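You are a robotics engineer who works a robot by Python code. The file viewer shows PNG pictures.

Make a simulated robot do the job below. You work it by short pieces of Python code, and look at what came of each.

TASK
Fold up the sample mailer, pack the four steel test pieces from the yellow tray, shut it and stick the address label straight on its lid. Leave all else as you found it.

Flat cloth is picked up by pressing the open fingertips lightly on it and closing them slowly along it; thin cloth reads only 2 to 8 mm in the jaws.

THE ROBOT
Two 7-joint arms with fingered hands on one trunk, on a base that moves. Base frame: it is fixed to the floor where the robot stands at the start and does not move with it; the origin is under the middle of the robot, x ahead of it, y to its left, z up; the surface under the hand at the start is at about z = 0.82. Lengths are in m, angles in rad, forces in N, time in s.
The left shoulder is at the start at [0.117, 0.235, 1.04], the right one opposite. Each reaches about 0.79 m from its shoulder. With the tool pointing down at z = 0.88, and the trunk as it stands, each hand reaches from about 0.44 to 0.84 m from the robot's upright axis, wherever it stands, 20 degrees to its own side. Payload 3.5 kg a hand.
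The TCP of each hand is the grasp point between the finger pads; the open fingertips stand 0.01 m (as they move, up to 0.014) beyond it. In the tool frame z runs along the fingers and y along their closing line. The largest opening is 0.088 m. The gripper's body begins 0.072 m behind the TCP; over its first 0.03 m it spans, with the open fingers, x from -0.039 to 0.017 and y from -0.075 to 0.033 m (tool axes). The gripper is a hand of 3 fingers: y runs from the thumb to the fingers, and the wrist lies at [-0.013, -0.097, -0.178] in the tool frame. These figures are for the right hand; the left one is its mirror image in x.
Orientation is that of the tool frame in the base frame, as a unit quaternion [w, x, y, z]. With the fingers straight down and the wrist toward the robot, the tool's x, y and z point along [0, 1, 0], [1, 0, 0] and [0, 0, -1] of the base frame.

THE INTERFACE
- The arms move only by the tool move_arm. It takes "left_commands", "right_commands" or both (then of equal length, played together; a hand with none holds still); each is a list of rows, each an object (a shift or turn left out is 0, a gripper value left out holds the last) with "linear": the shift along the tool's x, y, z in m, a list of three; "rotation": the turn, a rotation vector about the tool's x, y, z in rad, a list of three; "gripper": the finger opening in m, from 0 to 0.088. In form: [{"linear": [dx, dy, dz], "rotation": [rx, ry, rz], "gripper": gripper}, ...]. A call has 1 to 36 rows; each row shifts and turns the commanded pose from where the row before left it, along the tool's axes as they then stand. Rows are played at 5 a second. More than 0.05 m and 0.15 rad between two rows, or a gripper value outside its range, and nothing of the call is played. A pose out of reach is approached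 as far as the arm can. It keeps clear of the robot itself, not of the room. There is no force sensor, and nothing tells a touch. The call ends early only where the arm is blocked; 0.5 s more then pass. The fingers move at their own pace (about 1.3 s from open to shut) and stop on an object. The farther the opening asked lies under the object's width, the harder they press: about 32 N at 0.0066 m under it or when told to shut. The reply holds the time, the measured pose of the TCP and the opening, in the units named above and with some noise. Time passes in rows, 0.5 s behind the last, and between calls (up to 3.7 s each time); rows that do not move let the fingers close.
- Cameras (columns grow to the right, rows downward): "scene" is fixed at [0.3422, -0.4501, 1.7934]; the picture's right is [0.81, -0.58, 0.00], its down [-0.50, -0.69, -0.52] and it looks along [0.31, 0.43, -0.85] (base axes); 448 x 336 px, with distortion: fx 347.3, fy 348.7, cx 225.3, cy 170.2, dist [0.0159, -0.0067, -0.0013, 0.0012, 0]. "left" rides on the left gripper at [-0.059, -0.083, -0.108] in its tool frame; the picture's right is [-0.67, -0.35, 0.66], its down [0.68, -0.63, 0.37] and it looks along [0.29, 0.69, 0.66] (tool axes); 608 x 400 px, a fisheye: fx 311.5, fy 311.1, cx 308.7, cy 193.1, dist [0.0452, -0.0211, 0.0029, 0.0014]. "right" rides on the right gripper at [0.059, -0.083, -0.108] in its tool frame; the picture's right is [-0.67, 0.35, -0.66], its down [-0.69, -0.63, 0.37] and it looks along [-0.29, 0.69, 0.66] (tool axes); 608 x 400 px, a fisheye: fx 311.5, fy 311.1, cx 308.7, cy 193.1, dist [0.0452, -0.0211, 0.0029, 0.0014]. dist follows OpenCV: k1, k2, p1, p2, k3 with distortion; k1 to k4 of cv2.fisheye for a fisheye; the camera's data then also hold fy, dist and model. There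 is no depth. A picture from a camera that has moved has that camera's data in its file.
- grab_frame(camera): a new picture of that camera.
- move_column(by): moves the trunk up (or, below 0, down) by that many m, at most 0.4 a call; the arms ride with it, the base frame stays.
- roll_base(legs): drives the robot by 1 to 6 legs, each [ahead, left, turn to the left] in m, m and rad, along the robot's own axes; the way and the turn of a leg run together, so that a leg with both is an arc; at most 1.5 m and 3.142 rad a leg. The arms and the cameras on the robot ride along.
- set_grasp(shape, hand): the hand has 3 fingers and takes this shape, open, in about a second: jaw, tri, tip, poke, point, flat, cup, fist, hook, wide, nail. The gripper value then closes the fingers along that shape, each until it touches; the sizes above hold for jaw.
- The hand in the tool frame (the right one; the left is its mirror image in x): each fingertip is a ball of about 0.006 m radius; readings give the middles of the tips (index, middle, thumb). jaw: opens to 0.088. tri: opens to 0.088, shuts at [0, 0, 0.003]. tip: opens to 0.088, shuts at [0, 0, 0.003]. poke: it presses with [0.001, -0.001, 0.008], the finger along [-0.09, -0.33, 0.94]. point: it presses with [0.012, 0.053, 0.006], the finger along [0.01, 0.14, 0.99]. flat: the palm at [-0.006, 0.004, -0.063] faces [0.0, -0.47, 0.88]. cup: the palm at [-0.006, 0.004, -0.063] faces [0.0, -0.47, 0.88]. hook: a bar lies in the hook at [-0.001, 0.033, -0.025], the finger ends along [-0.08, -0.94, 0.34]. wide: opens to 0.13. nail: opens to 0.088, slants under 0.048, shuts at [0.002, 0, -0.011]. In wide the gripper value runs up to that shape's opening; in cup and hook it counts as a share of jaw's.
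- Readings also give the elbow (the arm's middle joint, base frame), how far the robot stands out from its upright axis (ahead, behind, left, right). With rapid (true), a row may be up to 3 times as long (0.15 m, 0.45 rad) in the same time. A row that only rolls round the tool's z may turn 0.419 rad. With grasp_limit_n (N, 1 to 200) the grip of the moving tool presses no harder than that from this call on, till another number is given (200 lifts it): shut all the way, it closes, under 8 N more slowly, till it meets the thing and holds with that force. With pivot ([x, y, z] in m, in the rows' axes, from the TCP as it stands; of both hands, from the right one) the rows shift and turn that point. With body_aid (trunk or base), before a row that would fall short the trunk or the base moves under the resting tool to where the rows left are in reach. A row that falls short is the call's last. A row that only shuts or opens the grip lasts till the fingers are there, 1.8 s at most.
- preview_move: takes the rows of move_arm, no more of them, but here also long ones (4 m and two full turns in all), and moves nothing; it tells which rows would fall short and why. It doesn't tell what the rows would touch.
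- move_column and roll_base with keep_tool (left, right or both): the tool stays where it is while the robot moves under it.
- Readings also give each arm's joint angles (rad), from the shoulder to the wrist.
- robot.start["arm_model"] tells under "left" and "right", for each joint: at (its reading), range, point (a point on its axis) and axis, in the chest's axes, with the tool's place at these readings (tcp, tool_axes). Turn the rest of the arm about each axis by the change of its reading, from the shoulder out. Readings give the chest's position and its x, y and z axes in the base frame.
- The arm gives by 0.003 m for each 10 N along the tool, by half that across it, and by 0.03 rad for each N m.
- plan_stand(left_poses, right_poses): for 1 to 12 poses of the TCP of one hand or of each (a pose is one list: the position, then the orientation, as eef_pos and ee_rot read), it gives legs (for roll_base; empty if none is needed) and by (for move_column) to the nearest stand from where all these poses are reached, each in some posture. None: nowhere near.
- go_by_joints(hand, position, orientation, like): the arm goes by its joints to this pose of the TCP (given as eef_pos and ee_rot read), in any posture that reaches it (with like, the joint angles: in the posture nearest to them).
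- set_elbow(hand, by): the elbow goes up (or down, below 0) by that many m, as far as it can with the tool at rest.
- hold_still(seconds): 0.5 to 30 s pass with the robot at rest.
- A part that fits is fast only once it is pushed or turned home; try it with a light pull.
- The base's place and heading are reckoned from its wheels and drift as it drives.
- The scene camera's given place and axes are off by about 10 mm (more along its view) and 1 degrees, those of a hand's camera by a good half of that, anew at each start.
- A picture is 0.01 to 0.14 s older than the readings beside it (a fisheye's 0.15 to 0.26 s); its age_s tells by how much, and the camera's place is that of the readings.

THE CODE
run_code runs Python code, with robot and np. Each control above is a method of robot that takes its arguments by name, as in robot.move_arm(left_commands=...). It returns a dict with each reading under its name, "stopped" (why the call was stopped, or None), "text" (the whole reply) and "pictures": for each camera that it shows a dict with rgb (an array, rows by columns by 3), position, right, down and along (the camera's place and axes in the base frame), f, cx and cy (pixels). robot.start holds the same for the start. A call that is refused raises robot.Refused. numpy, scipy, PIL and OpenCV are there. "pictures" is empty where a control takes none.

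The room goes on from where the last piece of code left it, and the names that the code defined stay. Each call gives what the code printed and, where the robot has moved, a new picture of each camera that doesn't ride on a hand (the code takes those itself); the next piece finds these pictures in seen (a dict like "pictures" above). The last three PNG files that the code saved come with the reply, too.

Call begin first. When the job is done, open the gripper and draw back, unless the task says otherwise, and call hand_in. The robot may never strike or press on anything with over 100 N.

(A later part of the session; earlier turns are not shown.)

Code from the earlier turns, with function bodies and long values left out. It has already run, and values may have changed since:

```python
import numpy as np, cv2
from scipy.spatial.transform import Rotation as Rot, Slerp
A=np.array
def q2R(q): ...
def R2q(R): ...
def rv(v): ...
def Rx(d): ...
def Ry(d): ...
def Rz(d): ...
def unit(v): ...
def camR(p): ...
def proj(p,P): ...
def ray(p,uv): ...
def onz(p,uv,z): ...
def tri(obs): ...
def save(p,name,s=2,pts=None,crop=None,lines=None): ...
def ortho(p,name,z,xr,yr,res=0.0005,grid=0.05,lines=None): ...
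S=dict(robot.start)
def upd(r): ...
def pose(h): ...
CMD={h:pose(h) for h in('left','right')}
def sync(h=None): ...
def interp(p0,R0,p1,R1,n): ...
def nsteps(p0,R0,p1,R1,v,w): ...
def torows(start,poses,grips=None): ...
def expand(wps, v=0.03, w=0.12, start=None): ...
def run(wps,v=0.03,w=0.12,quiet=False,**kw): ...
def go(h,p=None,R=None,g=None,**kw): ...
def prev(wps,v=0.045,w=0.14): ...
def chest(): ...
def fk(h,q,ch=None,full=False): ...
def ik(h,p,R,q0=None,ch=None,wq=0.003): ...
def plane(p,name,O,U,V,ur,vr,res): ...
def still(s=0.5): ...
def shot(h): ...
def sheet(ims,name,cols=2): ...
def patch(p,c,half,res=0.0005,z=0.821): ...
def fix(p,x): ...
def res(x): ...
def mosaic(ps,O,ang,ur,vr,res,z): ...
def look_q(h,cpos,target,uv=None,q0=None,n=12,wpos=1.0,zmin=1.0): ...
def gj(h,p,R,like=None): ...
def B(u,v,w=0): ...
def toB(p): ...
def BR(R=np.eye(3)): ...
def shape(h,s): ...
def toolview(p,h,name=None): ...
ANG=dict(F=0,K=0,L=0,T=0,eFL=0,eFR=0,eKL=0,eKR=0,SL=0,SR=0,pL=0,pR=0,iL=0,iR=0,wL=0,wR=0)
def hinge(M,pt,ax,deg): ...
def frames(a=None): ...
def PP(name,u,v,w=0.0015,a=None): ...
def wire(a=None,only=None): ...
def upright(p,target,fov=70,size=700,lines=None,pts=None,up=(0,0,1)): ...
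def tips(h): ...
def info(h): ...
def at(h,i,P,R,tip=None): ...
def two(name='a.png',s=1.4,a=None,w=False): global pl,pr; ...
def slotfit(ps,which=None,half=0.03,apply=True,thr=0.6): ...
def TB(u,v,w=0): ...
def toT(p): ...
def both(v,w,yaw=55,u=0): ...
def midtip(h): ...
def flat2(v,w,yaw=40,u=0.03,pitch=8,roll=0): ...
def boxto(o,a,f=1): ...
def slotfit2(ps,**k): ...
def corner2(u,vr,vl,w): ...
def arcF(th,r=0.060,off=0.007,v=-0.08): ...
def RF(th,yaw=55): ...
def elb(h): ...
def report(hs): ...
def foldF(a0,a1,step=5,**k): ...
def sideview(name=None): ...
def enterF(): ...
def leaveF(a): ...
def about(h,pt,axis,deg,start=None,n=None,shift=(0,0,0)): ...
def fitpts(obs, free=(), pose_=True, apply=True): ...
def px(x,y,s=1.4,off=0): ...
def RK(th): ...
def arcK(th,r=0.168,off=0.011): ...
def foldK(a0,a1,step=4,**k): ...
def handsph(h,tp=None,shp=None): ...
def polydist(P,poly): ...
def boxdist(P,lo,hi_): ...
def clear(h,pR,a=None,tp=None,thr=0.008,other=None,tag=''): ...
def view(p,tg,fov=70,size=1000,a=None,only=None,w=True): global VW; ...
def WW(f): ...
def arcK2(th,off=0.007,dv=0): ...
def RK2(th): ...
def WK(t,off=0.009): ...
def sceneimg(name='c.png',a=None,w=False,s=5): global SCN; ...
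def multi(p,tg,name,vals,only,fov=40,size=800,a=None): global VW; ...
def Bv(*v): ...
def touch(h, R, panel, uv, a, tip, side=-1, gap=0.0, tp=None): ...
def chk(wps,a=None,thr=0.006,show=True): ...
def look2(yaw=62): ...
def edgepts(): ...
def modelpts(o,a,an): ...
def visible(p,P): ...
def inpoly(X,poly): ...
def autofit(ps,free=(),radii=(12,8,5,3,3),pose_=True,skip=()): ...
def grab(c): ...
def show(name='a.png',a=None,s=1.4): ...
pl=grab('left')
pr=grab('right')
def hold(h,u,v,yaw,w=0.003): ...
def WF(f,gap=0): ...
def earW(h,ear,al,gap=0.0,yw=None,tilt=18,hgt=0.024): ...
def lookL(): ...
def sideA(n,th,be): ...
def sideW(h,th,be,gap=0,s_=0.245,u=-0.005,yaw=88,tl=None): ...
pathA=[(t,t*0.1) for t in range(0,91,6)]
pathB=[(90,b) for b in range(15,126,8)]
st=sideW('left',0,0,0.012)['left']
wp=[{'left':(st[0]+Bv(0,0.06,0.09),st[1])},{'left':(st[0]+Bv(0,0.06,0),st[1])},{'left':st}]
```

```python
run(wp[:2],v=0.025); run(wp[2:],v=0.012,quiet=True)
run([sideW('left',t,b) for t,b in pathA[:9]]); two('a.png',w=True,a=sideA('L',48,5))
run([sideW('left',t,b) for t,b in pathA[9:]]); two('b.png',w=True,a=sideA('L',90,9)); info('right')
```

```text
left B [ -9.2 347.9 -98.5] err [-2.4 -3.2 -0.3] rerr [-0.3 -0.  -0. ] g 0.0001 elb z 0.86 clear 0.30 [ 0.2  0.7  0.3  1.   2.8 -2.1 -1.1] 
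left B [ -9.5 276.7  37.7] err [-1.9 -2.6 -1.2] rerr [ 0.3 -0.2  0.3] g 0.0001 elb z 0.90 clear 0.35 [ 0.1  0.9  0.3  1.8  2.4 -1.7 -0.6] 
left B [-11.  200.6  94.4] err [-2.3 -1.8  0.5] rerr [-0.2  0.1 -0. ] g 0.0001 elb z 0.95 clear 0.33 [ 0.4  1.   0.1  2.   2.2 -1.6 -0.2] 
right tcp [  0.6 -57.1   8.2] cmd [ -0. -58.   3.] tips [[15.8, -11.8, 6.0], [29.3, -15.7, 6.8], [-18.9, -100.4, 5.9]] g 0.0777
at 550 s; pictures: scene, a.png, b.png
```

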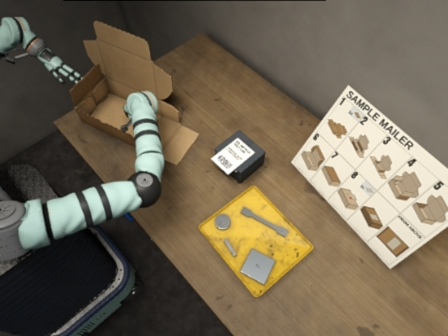

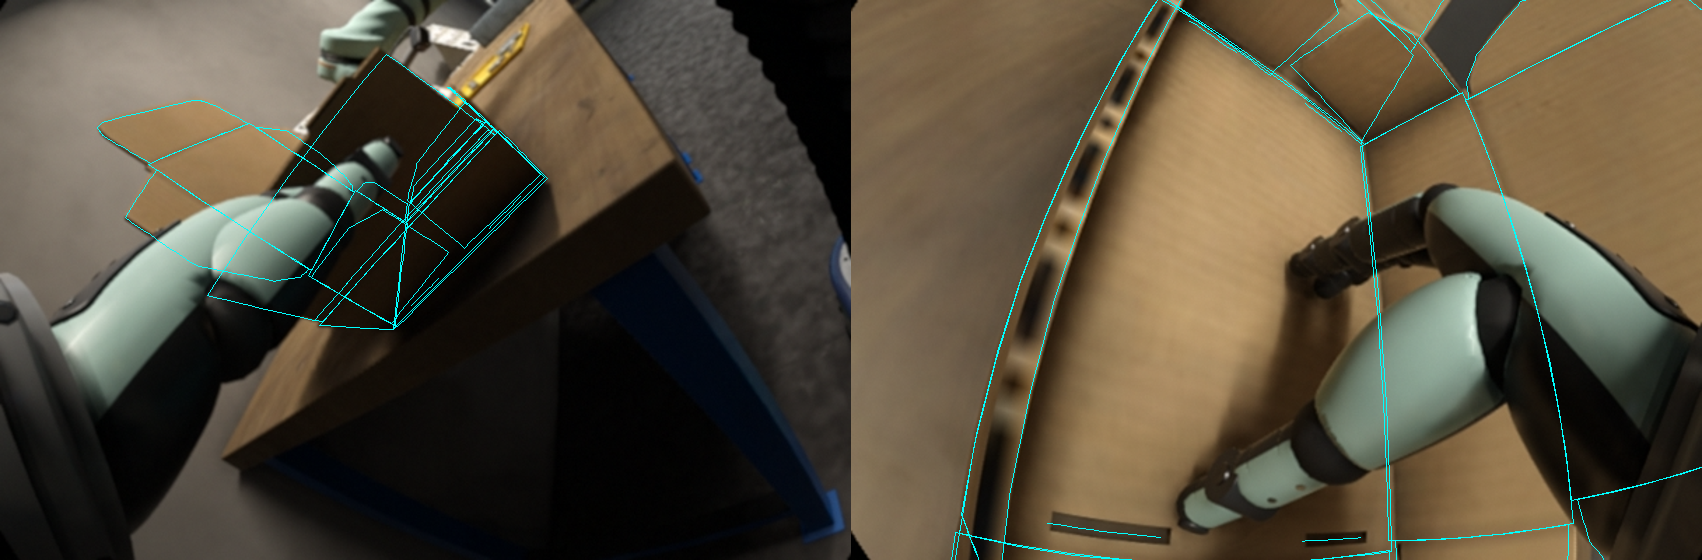

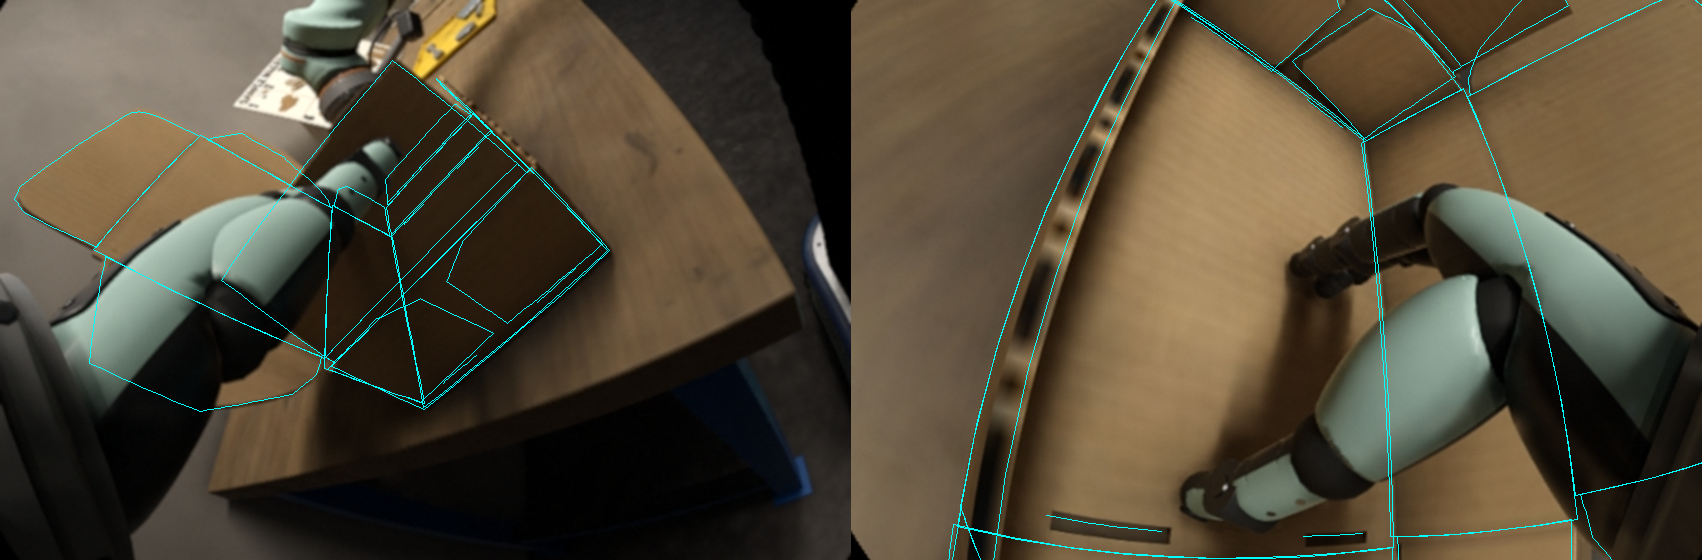

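```python
run([sideW('left',90,b) for b in range(14,56,5)]); two('a.png',w=True,a=sideA('L',90,54)); info('right')
run([sideW('left',90,b) for b in range(60,96,5)]); two('b.png',w=True,a=sideA('L',90,95)); info('right'); sceneimg('c.png')
```

```text
left B [ -9.2 166.7 100.1] err [-1.  -2.6  0.5] rerr [-0.5 -0.2  0.2] g 0.0001 elb z 0.99 clear 0.32 [ 0.6  1.1 -0.1  2.   2.1 -1.7  0.1] 
right tcp [  0.9 -56.3   8.5] cmd [ -0. -58.   3.] tips [[16.1, -11.0, 6.6], [29.7, -14.9, 7.4], [-19.3, -101.8, 6.1]] g 0.0821
left B [-10.3 153.3  80.2] err [-1.9 -2.6  1.5] rerr [-0.2 -0.3  0.2] g 0.0001 elb z 1.00 clear 0.31 [ 0.8  1.1 -0.3  2.   2.  -1.7  0.2] 
right tcp [  0.7 -56.4   8.9] cmd [ -0. -58.   3.] tips [[15.9, -11.1, 7.0], [29.3, -13.7, 5.8], [-19.4, -101.9, 6.5]] g 0.0817
crop 7 11 5
at 559 s; pictures: scene, a.png, b.png, c.png
```

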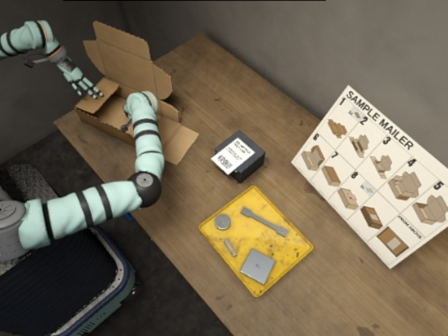

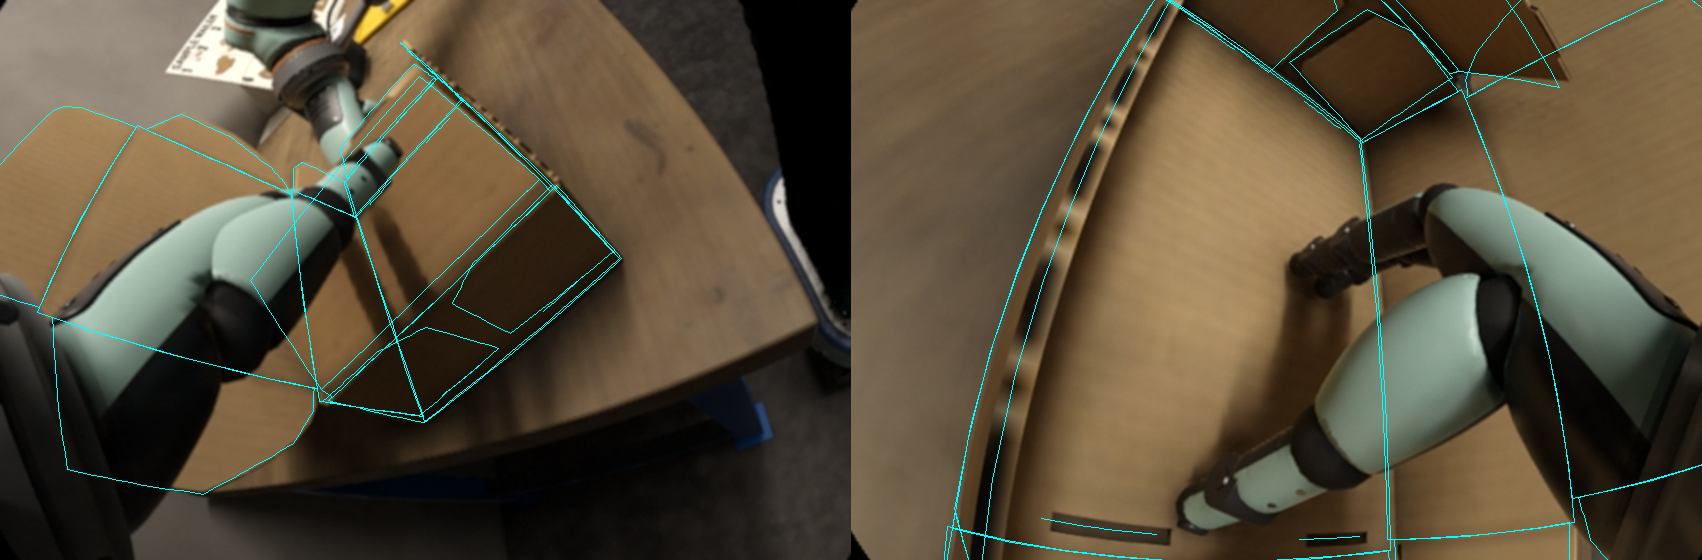

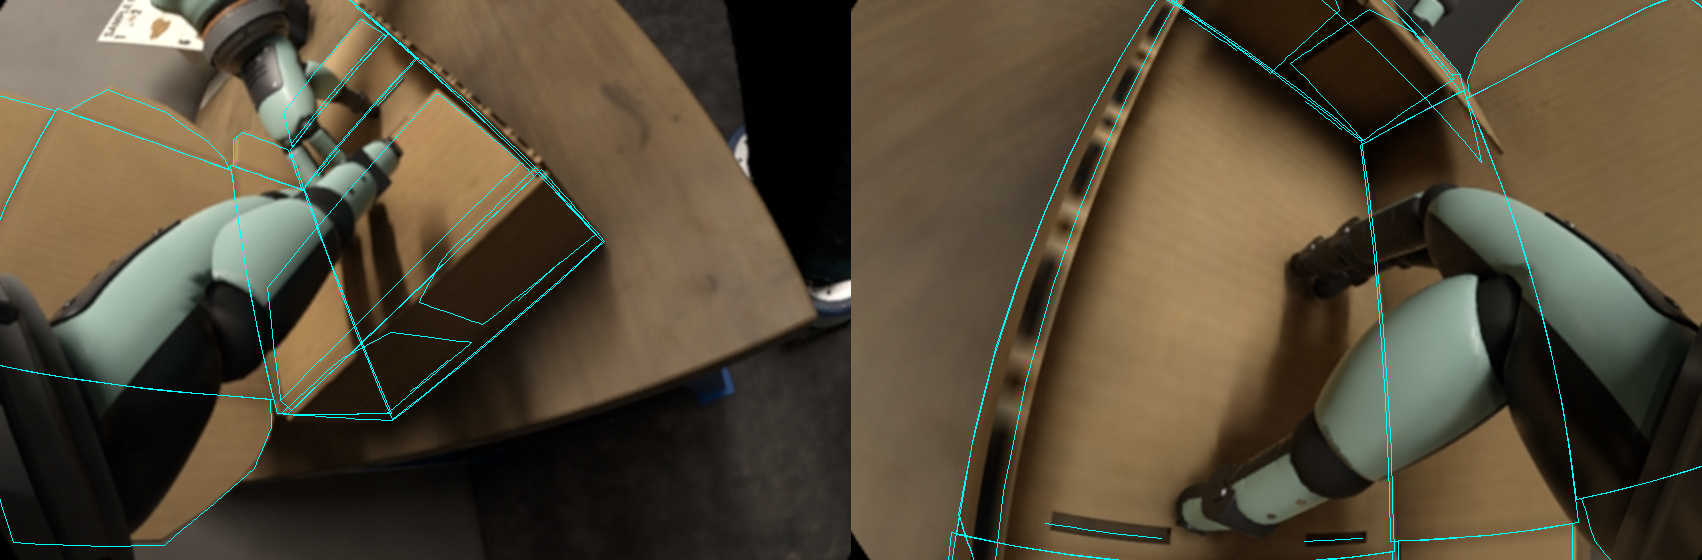

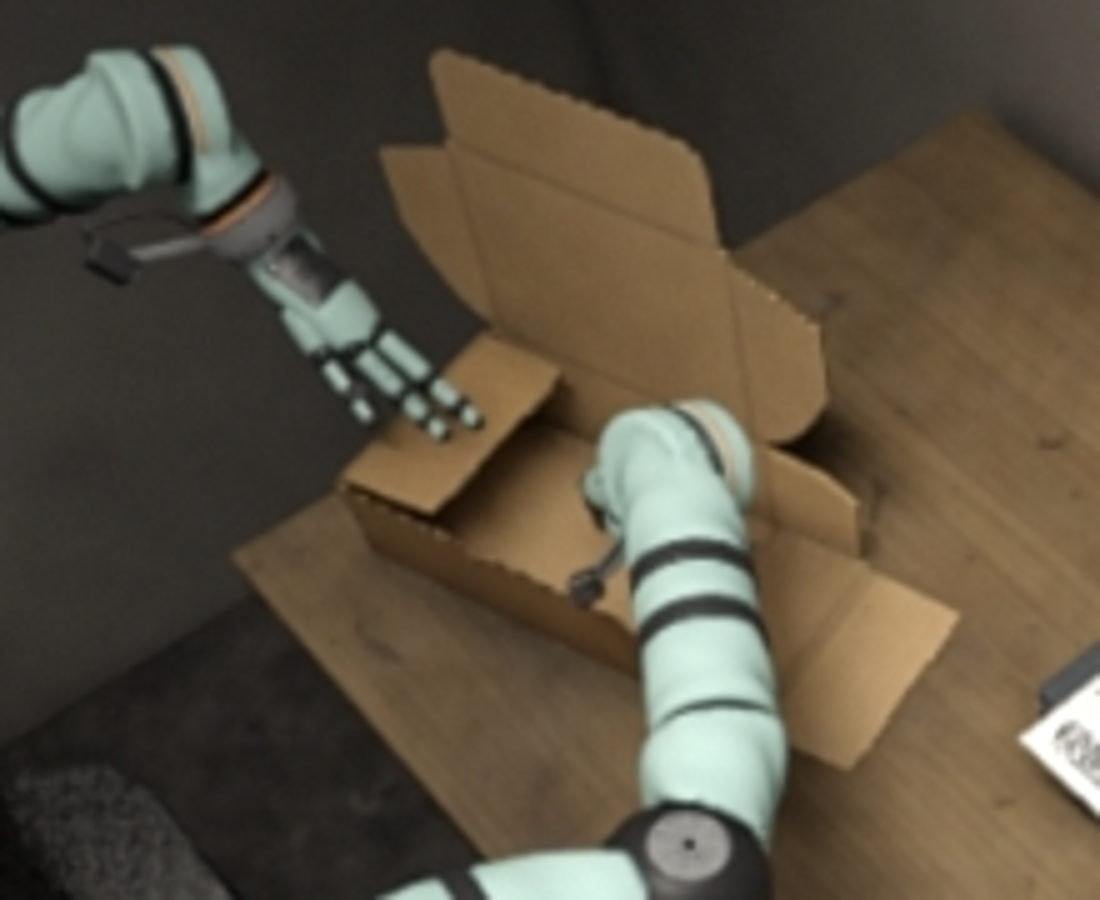

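```python
def sB(b,gap=0): return sideW('left',90,b,gap=gap,s_=0.25,tl=np.interp(b,[95,140],[-8,-26]))
clear('left',sB(140)['left'],sideA('L',90,140),other=CMD['right'])
r=prev([sB(b) for b in range(100,141,5)])
run([sB(b) for b in range(100,141,5)]); two('a.png',w=True,a=sideA('L',90,140)); info('left')
run([sB(b) for b in range(133,60,-10)],quiet=True)
go('left',CMD['left'][0]+Bv(0,0.02,0.04),quiet=True); run([{'left':(B(-0.01,0.22,0.14),BR(Rz(-72)@Ry(-3)))}],quiet=True)
two('b.png',w=True,a=sideA('L',80,100)); sceneimg('c.png')
```

```text
{'thbtip-pL': 6, 'idxtip-iL': 0, 'midtip-iL': 0, 'thbtip-iL': 6}
9 rows: every row is in reach
left fingertips at the last pose, as now bent (base frame): [[0.451, 0.469, 0.872], [0.474, 0.465, 0.871], [0.421, 0.473, 0.905]]
left B [ -9.1 152.5  69.8] err [-1.1 -3.7  0.9] rerr [-0.4 -0.2  0.2] g 0.0001 elb z 1.03 clear 0.31 [ 1.1  1.1 -0.7  2.   2.1 -2.   0.4] 
left tcp [ -9.2 152.5  69.8] cmd [ -8.  156.2  68.9] tips [[-16.1, 70.5, 52.9], [2.9, 65.2, 45.8], [-41.0, 91.7, 83.8]] g 0.0001
crop 7 11 5
at 572 s; pictures: scene, a.png, b.png, c.png
```

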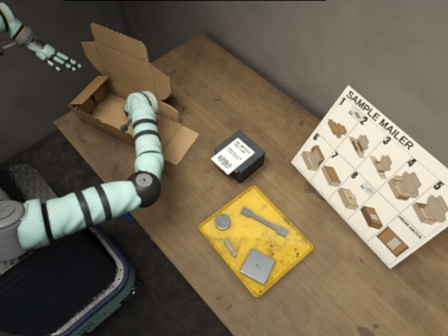

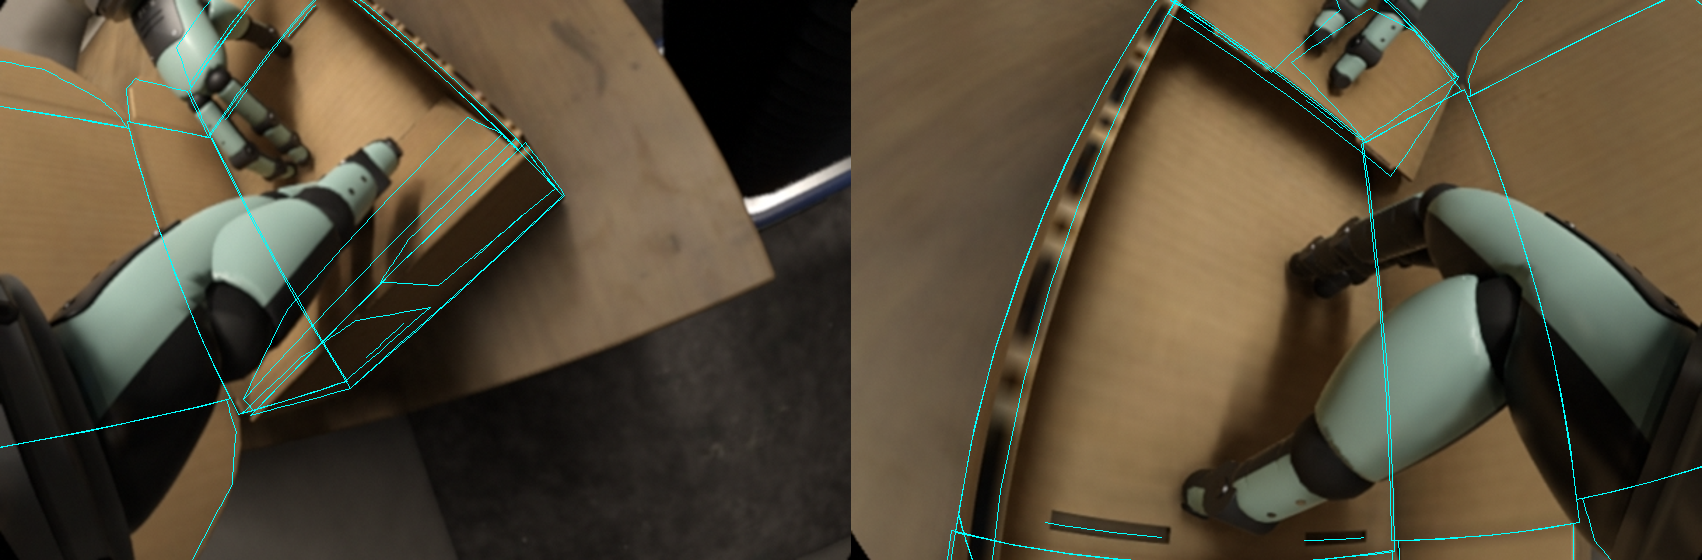

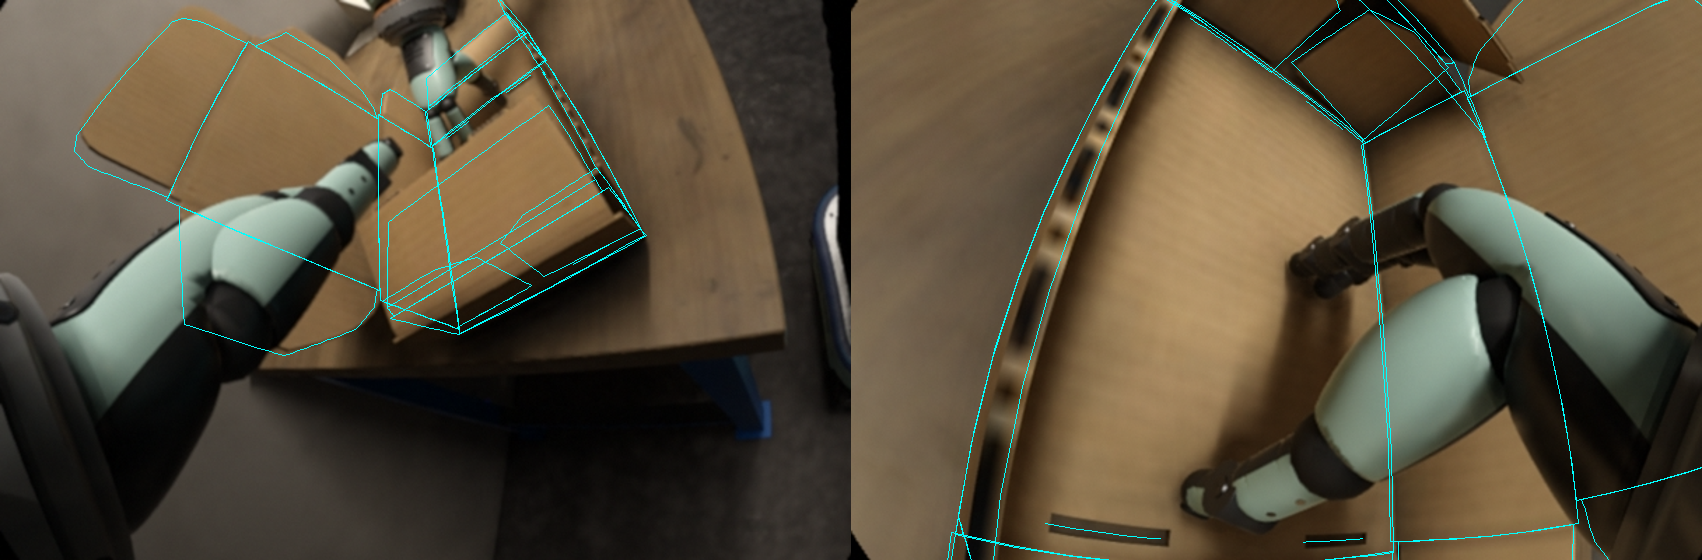

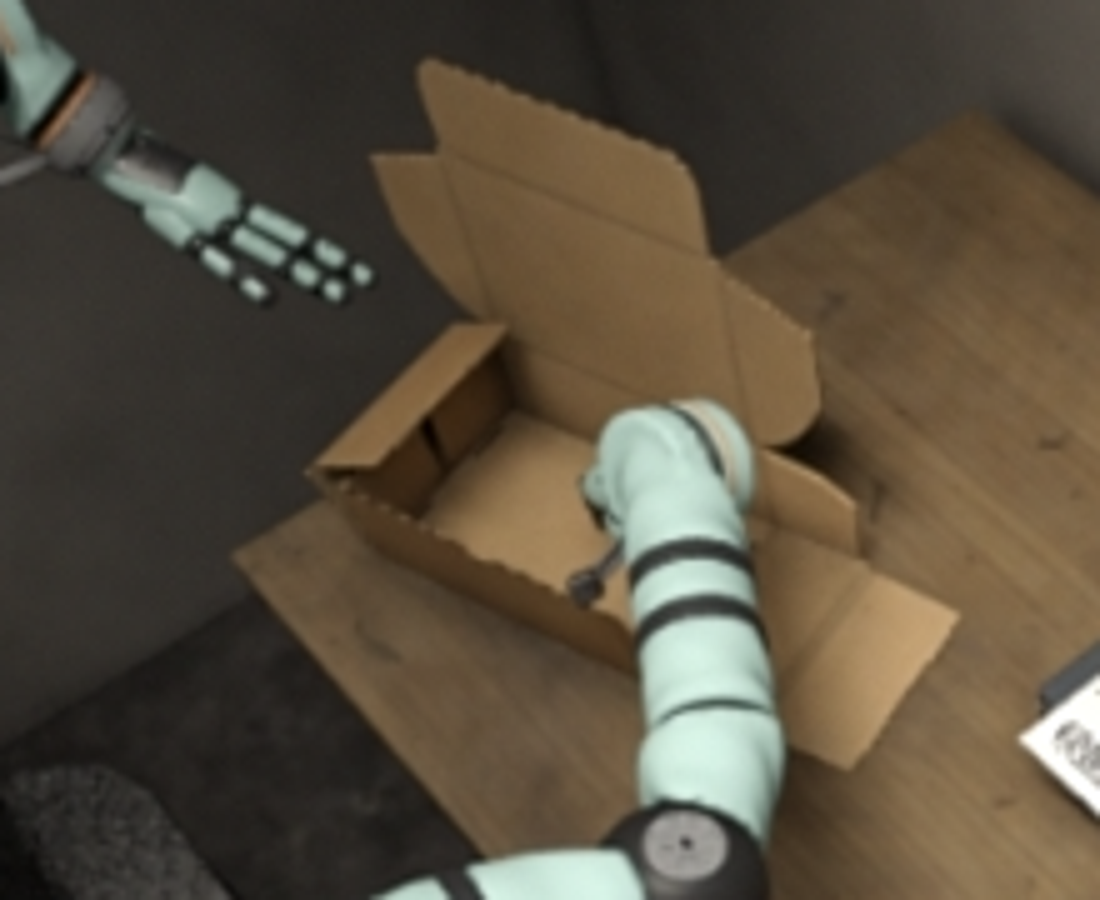

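```python
ANG.update(sideA('L',68,90)); ANG['K']=86
autofit([pl,pr],['K','L','SL','pL','iL','F'],radii=(10,6,4,3)); show('a.png')
shape('left','jaw'); go('left',g=0.088,quiet=True); still(0.5); print(S['left_fingertips'])
def jawtips(h,g):
    m=1 if h=='right' else -1; y=g/2+0.006
    return A([[0.005*m,y,0.0025],[-0.009*m,y,0.003],[0,-y,0.002]])
def pinchW(h,th,be,extra=0.0,wt=None,r=0.052):
    n='L' if h=='left' else 'R'; s=1 if n=='L' else -1; a=sideA(n,th,be)
    wt=np.interp(be,[90,135,180],[0.048,0.034,0.024]) if wt is None else wt
    Pt=PP('S'+n,0,s*(0.119+wt),-0.006,a); Pf=PP('i'+n,0,s*(0.201+r),-0.006,a)
    d=Pf-Pt; L=np.linalg.norm(d); pitch=np.degrees(np.arctan2(d[2],abs(d[1])))
    R=BR(Rz(-90*s)@Ry(-pitch)); g=L-0.012+extra
    return {h:(B(*((Pt+Pf)/2))-R@A([0,0,0.0025]),R,float(np.clip(g,0,0.088)))}
for th,be in ((68,90),(90,90),(90,110),(90,135),(90,160),(90,180)):
    x=pinchW('left',th,be)['left']; print(round(x[2],3),toB(x[0]),end=' '); clear('left',x[:2],sideA('L',th,be),tp=jawtips('left',x[2]),other=CMD['right'],tag=(th,be))
```

```text
n [538, 305] med res 0.73 table [-0.0047  0.1359] 19.2 {'K': 89.6, 'L': -3.5, 'SL': 68.1, 'pL': 80.2, 'iL': 2.6, 'F': 88.3}
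left jaw [[-0.0047, 0.0506, 0.0027], [0.008, 0.0528, 0.0032], [-0.0092, -0.0428, 0.0039]] 0.0816
[[-0.0053, 0.0484, 0.002], [0.009, 0.0498, 0.0034], [0.0008, -0.0502, 0.0009]]
0.064 [0.     0.1235 0.075 ] (68, 90) {'thbtip-SL': 0, 'idxtip-iL': 0, 'midtip-iL': 0}
0.064 [-0.      0.0956  0.0714] (90, 90) {'thbtip-eKL': 2, 'thbtip-SL': 0, 'idxtip-iL': 0, 'midtip-iL': 0}
0.058 [0.     0.0951 0.0588] (90, 110) {'thbtip-eKL': 1, 'thb-SL': 8, 'thbtip-SL': 0, 'idxtip-iL': 0, 'midtip-iL': 0}
0.045 [0.    0.099 0.044] (90, 135) {'thbtip-eKL': 1, 'thb-SL': 7, 'thbtip-SL': 0, 'idxtip-iL': 0, 'midtip-iL': 0}
0.027 [-0.      0.107   0.0332] (90, 160) {'thbtip-eKL': 1, 'thb-SL': 5, 'thbtip-SL': 0, 'thb-pL': 5, 'idxtip-iL': 0, 'midtip-iL': 0}
0.01 [0.     0.1154 0.0275] (90, 180) {'idxtip-eFL': -2, 'midtip-eFL': 6, 'midtip-eKL': 6, 'thbtip-eKL': 1, 'idxtip-SL': 7, 'midtip-SL': 7, 'thb-SL': 5, 'thbtip-SL': 0, 'thb-pL': 5, 'idxtip-iL': 0, 'midtip-iL': 0, 'thbtip-iL': 7}
at 577 s; pictures: scene, a.png
```

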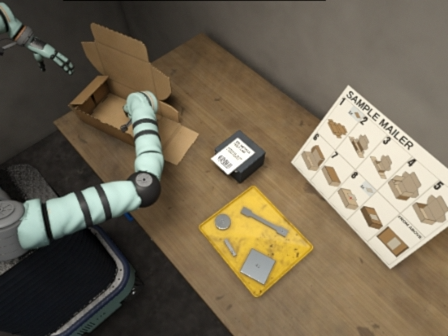

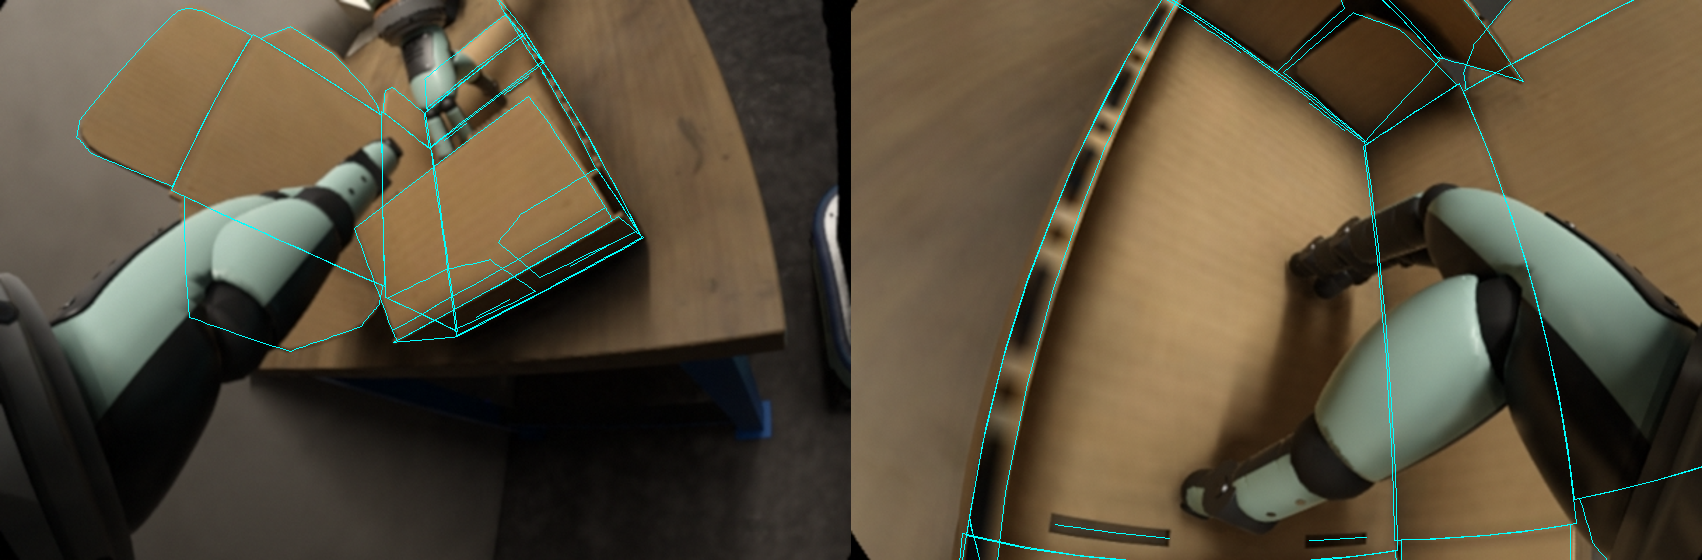

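```python
def trim(h,k=1.0):
    p,R=pose(h); c,Rc=CMD[h]; CMD[h]=(c+k*(p-c),rv(k*Rot.from_matrix(R@Rc.T).as_rotvec())@Rc)
CMD['left']=(CMD['left'][0]+Bv(-0.0013,-0.0024,0),CMD['left'][1])
x=pinchW('left',68,85,extra=0.018)['left']
wp=[{'left':(x[0]-0.06*x[1][:,2],x[1],0.085)},{'left':x}]
up=[pinchW('left',t,88,extra=0.006 if t==72 else 0) for t in (72,78,84,90)]
up=[up[0]]+[{'left':w['left'][:2]} for w in up[1:]]
dn=[pinchW('left',90,b) for b in (100,114,124,134)]
c=chk(wp); r=prev(wp+up+dn+[pinchW('left',90,180)])
if 'every row' in r['text']:
    run(wp[:1],quiet=True); run(wp[1:],v=0.012); run(up,v=0.006,w=0.05); info('left'); two('a.png',w=True,a=sideA('L',90,90))
    run(dn,v=0.004,w=0.04); info('left'); two('b.png',w=True,a=sideA('L',90,134))
```

```text
chk {}
20 rows: every row is in reach
left fingertips at the last pose, as now bent (base frame): [[0.467, 0.467, 0.845], [0.48, 0.472, 0.844], [0.427, 0.557, 0.85]]
left B [ -0.8 126.4  76.4] err [-0.8  1.4 -0.5] rerr [0.1 0.1 0.3] g 0.0772 elb z 0.83 clear 0.22 [ 0.3  0.5  0.2  1.8  2.4 -1.5 -0.7] 
left B [-0.2 96.5 72.1] err [-0.2  0.7 -0.2] rerr [ 0.2 -0.1  0.3] g 0.069 elb z 0.87 clear 0.23 [ 0.5  0.6  0.1  1.9  2.  -1.5 -0.4] 
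left tcp [-0.2 96.5 72.1] cmd [ 0.  95.8 72.3] tips [[-4.9, 60.0, 91.5], [9.3, 61.0, 91.9], [-0.4, 130.6, 48.3]] g 0.069
left B [ 0.  97.7 44.5] err [ 0.  -1.1 -0.1] rerr [-0.   0.2  0. ] g 0.0437 elb z 0.91 clear 0.24 [ 0.6  0.8 -0.2  1.9  1.9 -1.6 -0.1] 
left tcp [ 0.  97.7 44.5] cmd [ 0.  98.8 44.6] tips [[-3.8, 70.9, 47.6], [8.9, 70.3, 47.4], [-0.6, 125.3, 36.2]] g 0.0437
at 592 s; pictures: scene, a.png, b.png
```

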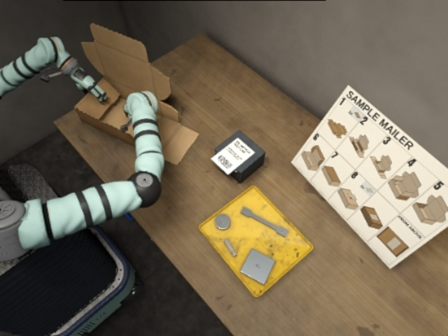

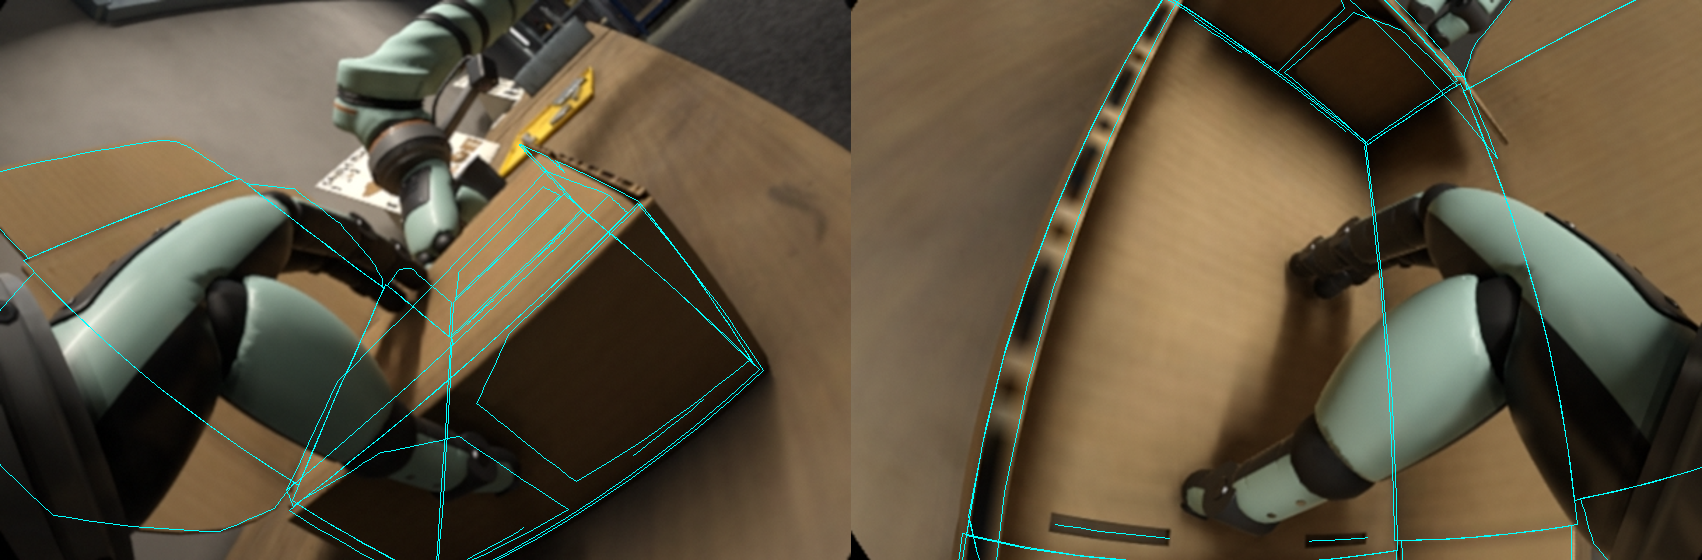

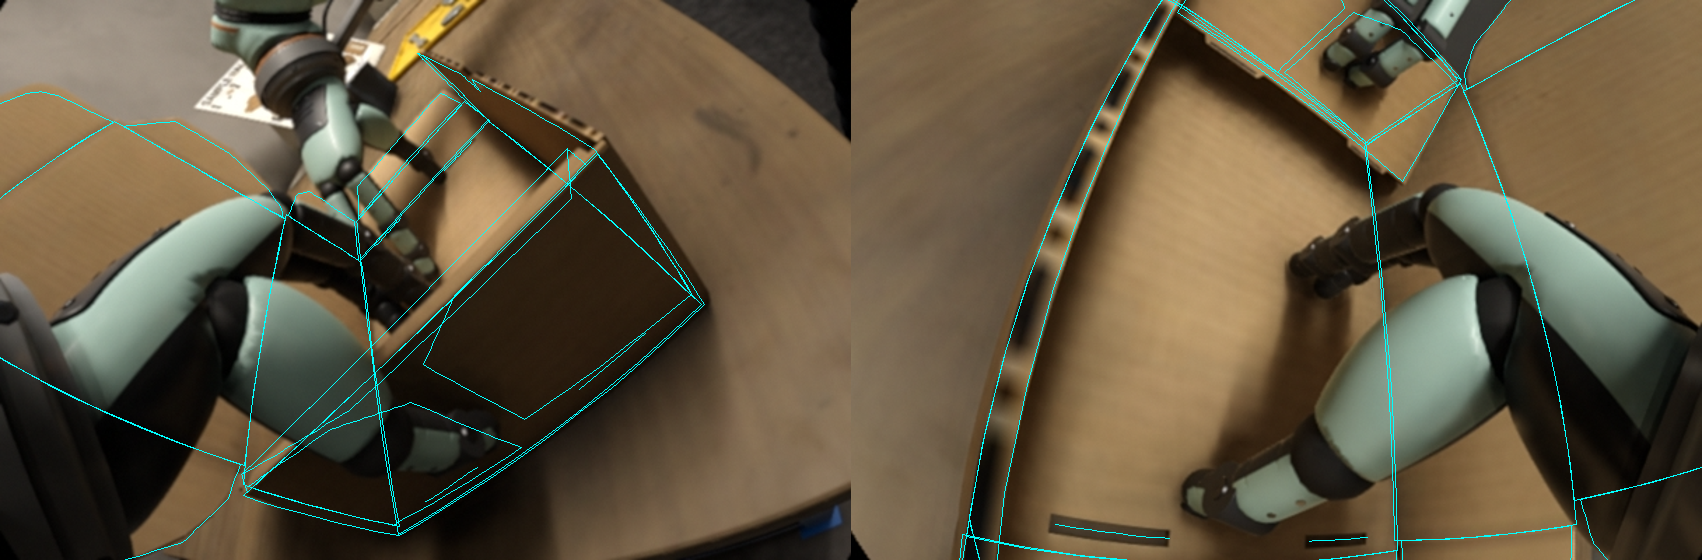

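```python
run([pinchW('left',90,b) for b in (144,152,160,167)],v=0.003,w=0.04,grasp_limit_n=25); info('left'); two(); 
i1=view(pr,(0,0.11,0.02),50,800,sideA('L',90,167),w=False)
run([pinchW('left',90,174),pinchW('left',90,180)],v=0.003,w=0.04); info('left'); two()
i2=view(pr,(0,0.11,0.02),50,800,w=False)
go('left',g=0.003); info('left'); two('b.png')
i3=view(pr,(0,0.11,0.02),50,800,w=False)
sheet([i1,i2,i3],'a.png')
```

```text
left B [ -1.4 109.4  33.2] err [-1.4 -0.4  2.3] rerr [-0.3 -0.2 -0. ] g 0.0223 elb z 0.93 clear 0.24 [ 0.7  0.9 -0.3  1.9  1.9 -1.7  0. ] 
left tcp [ -1.4 109.4  33.2] cmd [ -0.  109.8  30.9] tips [[-6.4, 94.6, 29.5], [7.2, 93.0, 31.3], [-1.3, 125.5, 31.2]] g 0.0223
left B [ -0.4 110.4  33.7] err [-0.4 -5.   6.2] rerr [-0.5 -0.5 -0.2] g 0.0196 elb z 0.94 clear 0.24 [ 0.7  0.9 -0.3  1.9  1.9 -1.7  0.1] 
left tcp [ -0.4 110.4  33.7] cmd [  0.  115.4  27.5] tips [[-4.7, 96.3, 29.8], [9.4, 94.1, 31.6], [-0.6, 124.9, 32.9]] g 0.0196
left B [ -0.  110.4  33.5] err [-0. -5.  6.] rerr [-0.5 -0.4 -0.1] g 0.02 elb z 0.94 clear 0.24 [ 0.7  0.9 -0.3  1.9  1.9 -1.7  0.1] 
left tcp [ -0.  110.4  33.5] cmd [  0.  115.4  27.5] tips [[-4.3, 96.4, 29.6], [9.1, 94.5, 31.0], [-0.3, 125.0, 32.7]] g 0.02
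at 602 s; pictures: scene, b.png, a.png
```

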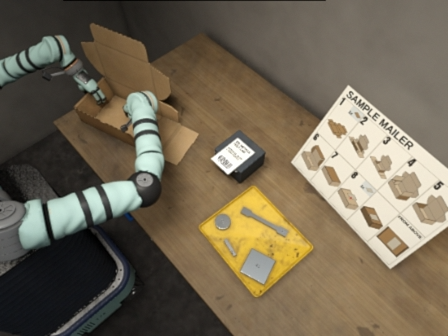

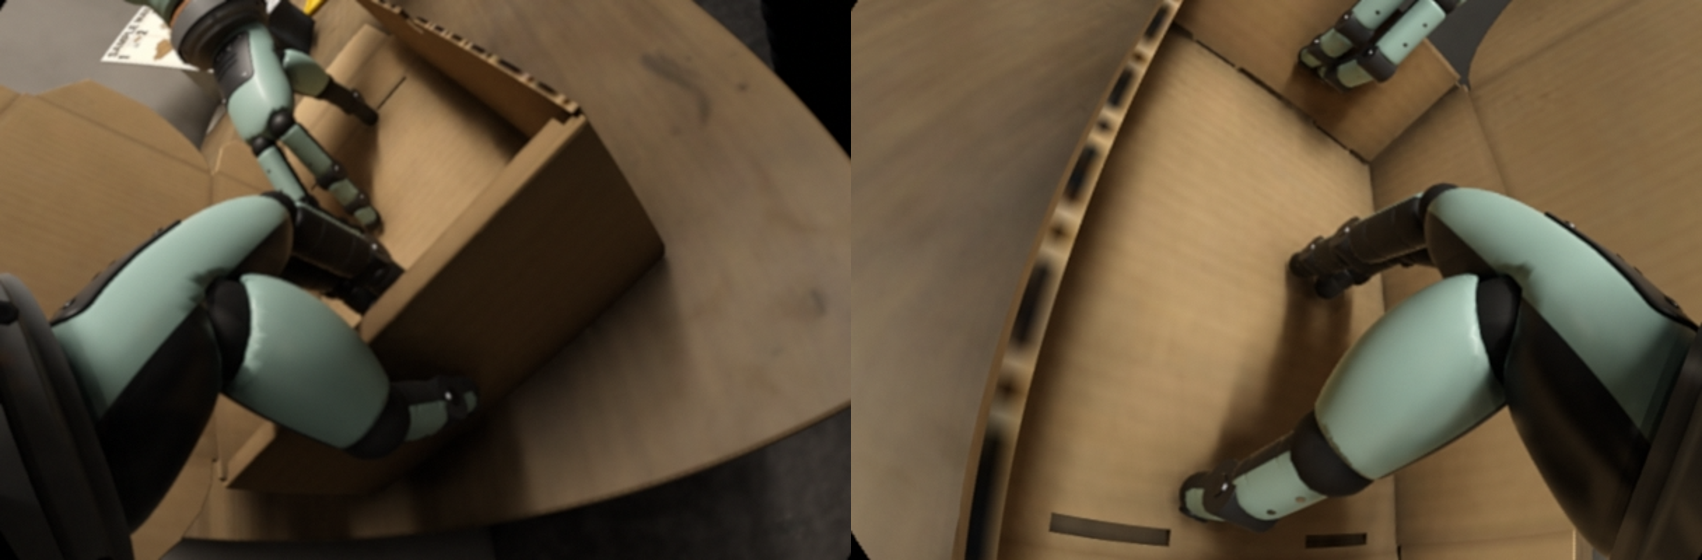

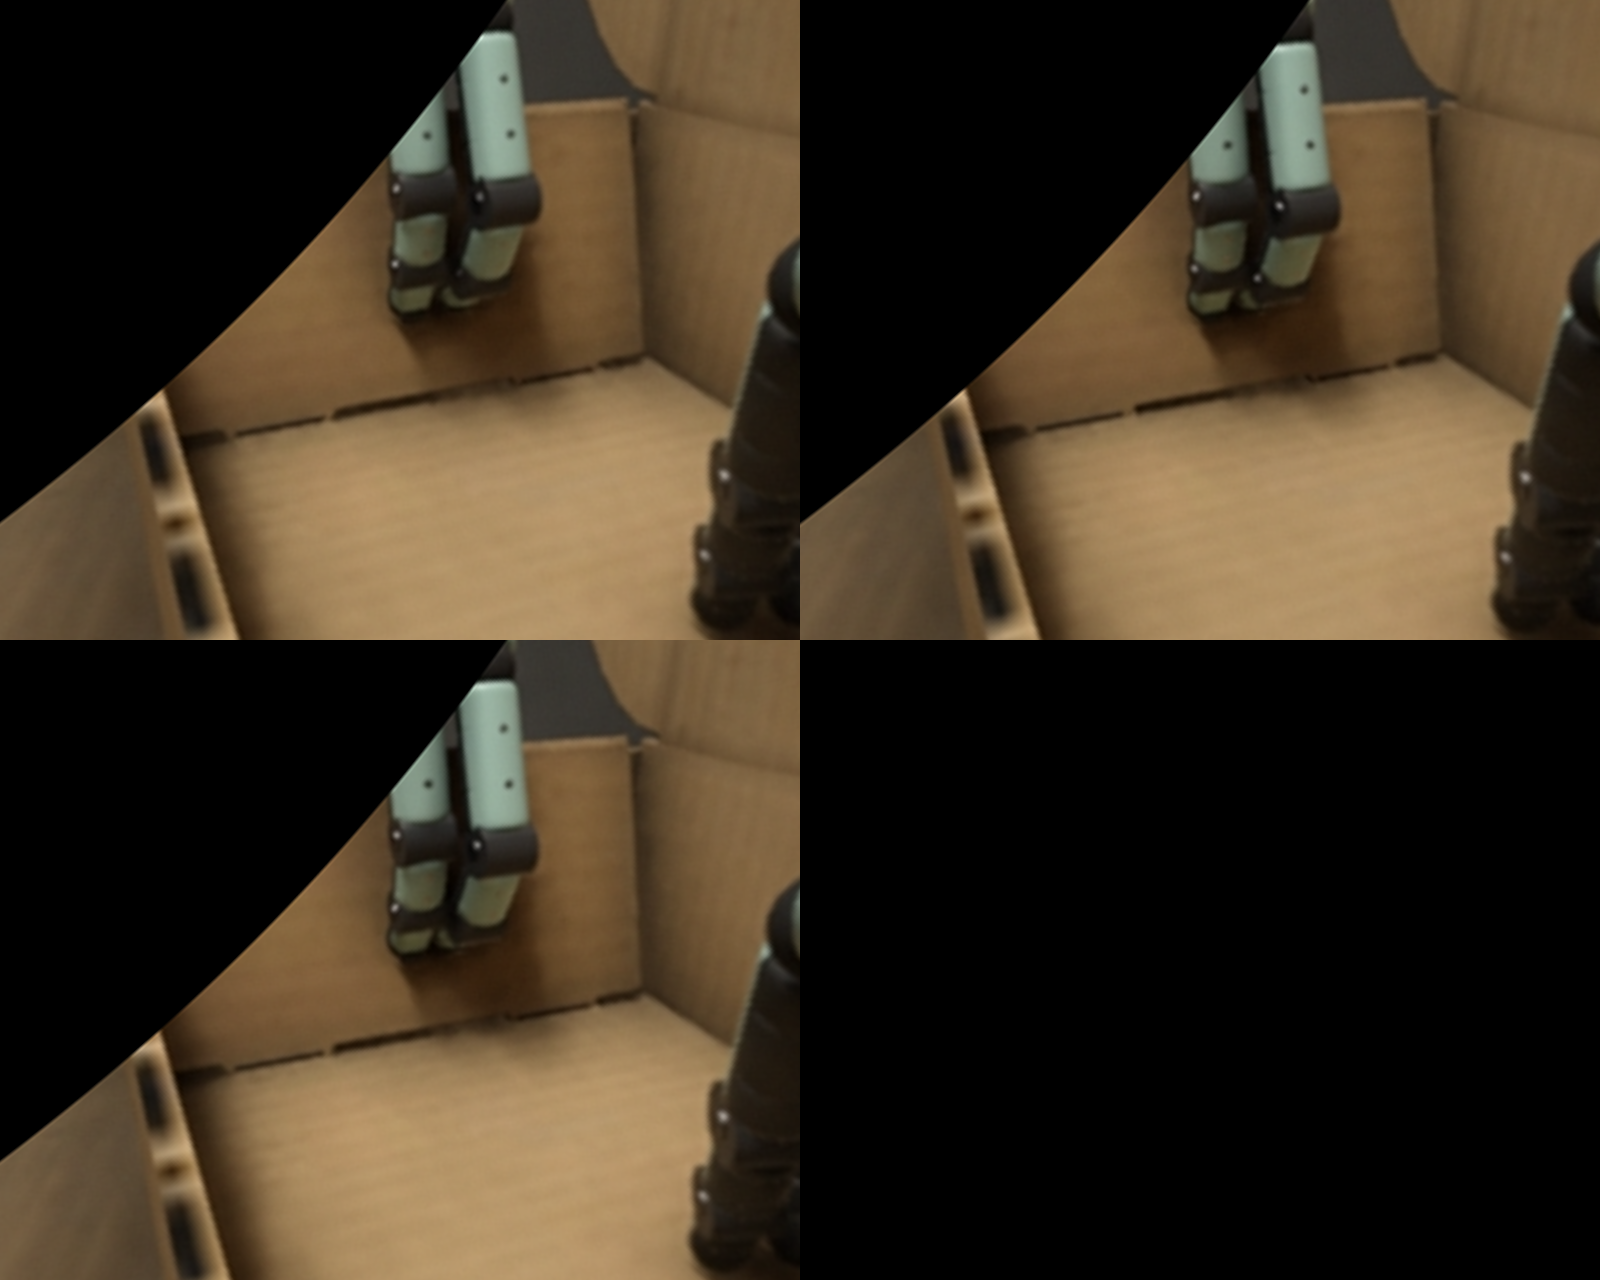

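```python
ims=[]
R=CMD['left'][1]
for v_,w_ in ((0.113,0.033),(0.114,0.036)):
    go('left',B(0,v_,w_),R,g=0.003,v=0.002,quiet=True); still(0.8); info('left'); two('b.png'); ims.append(view(pr,(0,0.11,0.02),50,800,w=False))
sheet(ims,'a.png')
```

```text
left tcp [  0.3 112.2  32.5] cmd [  0. 113.  33.] tips [[-3.9, 100.8, 29.4], [9.1, 100.2, 31.6], [-0.8, 127.2, 31.9]] g 0.0178
left tcp [  1.4 115.1  32.2] cmd [ -0. 114.  36.] tips [[-6.2, 110.1, 30.7], [10.6, 109.8, 33.1], [-0.4, 125.8, 30.4]] g 0.0094
at 611 s; pictures: scene, b.png, a.png
```

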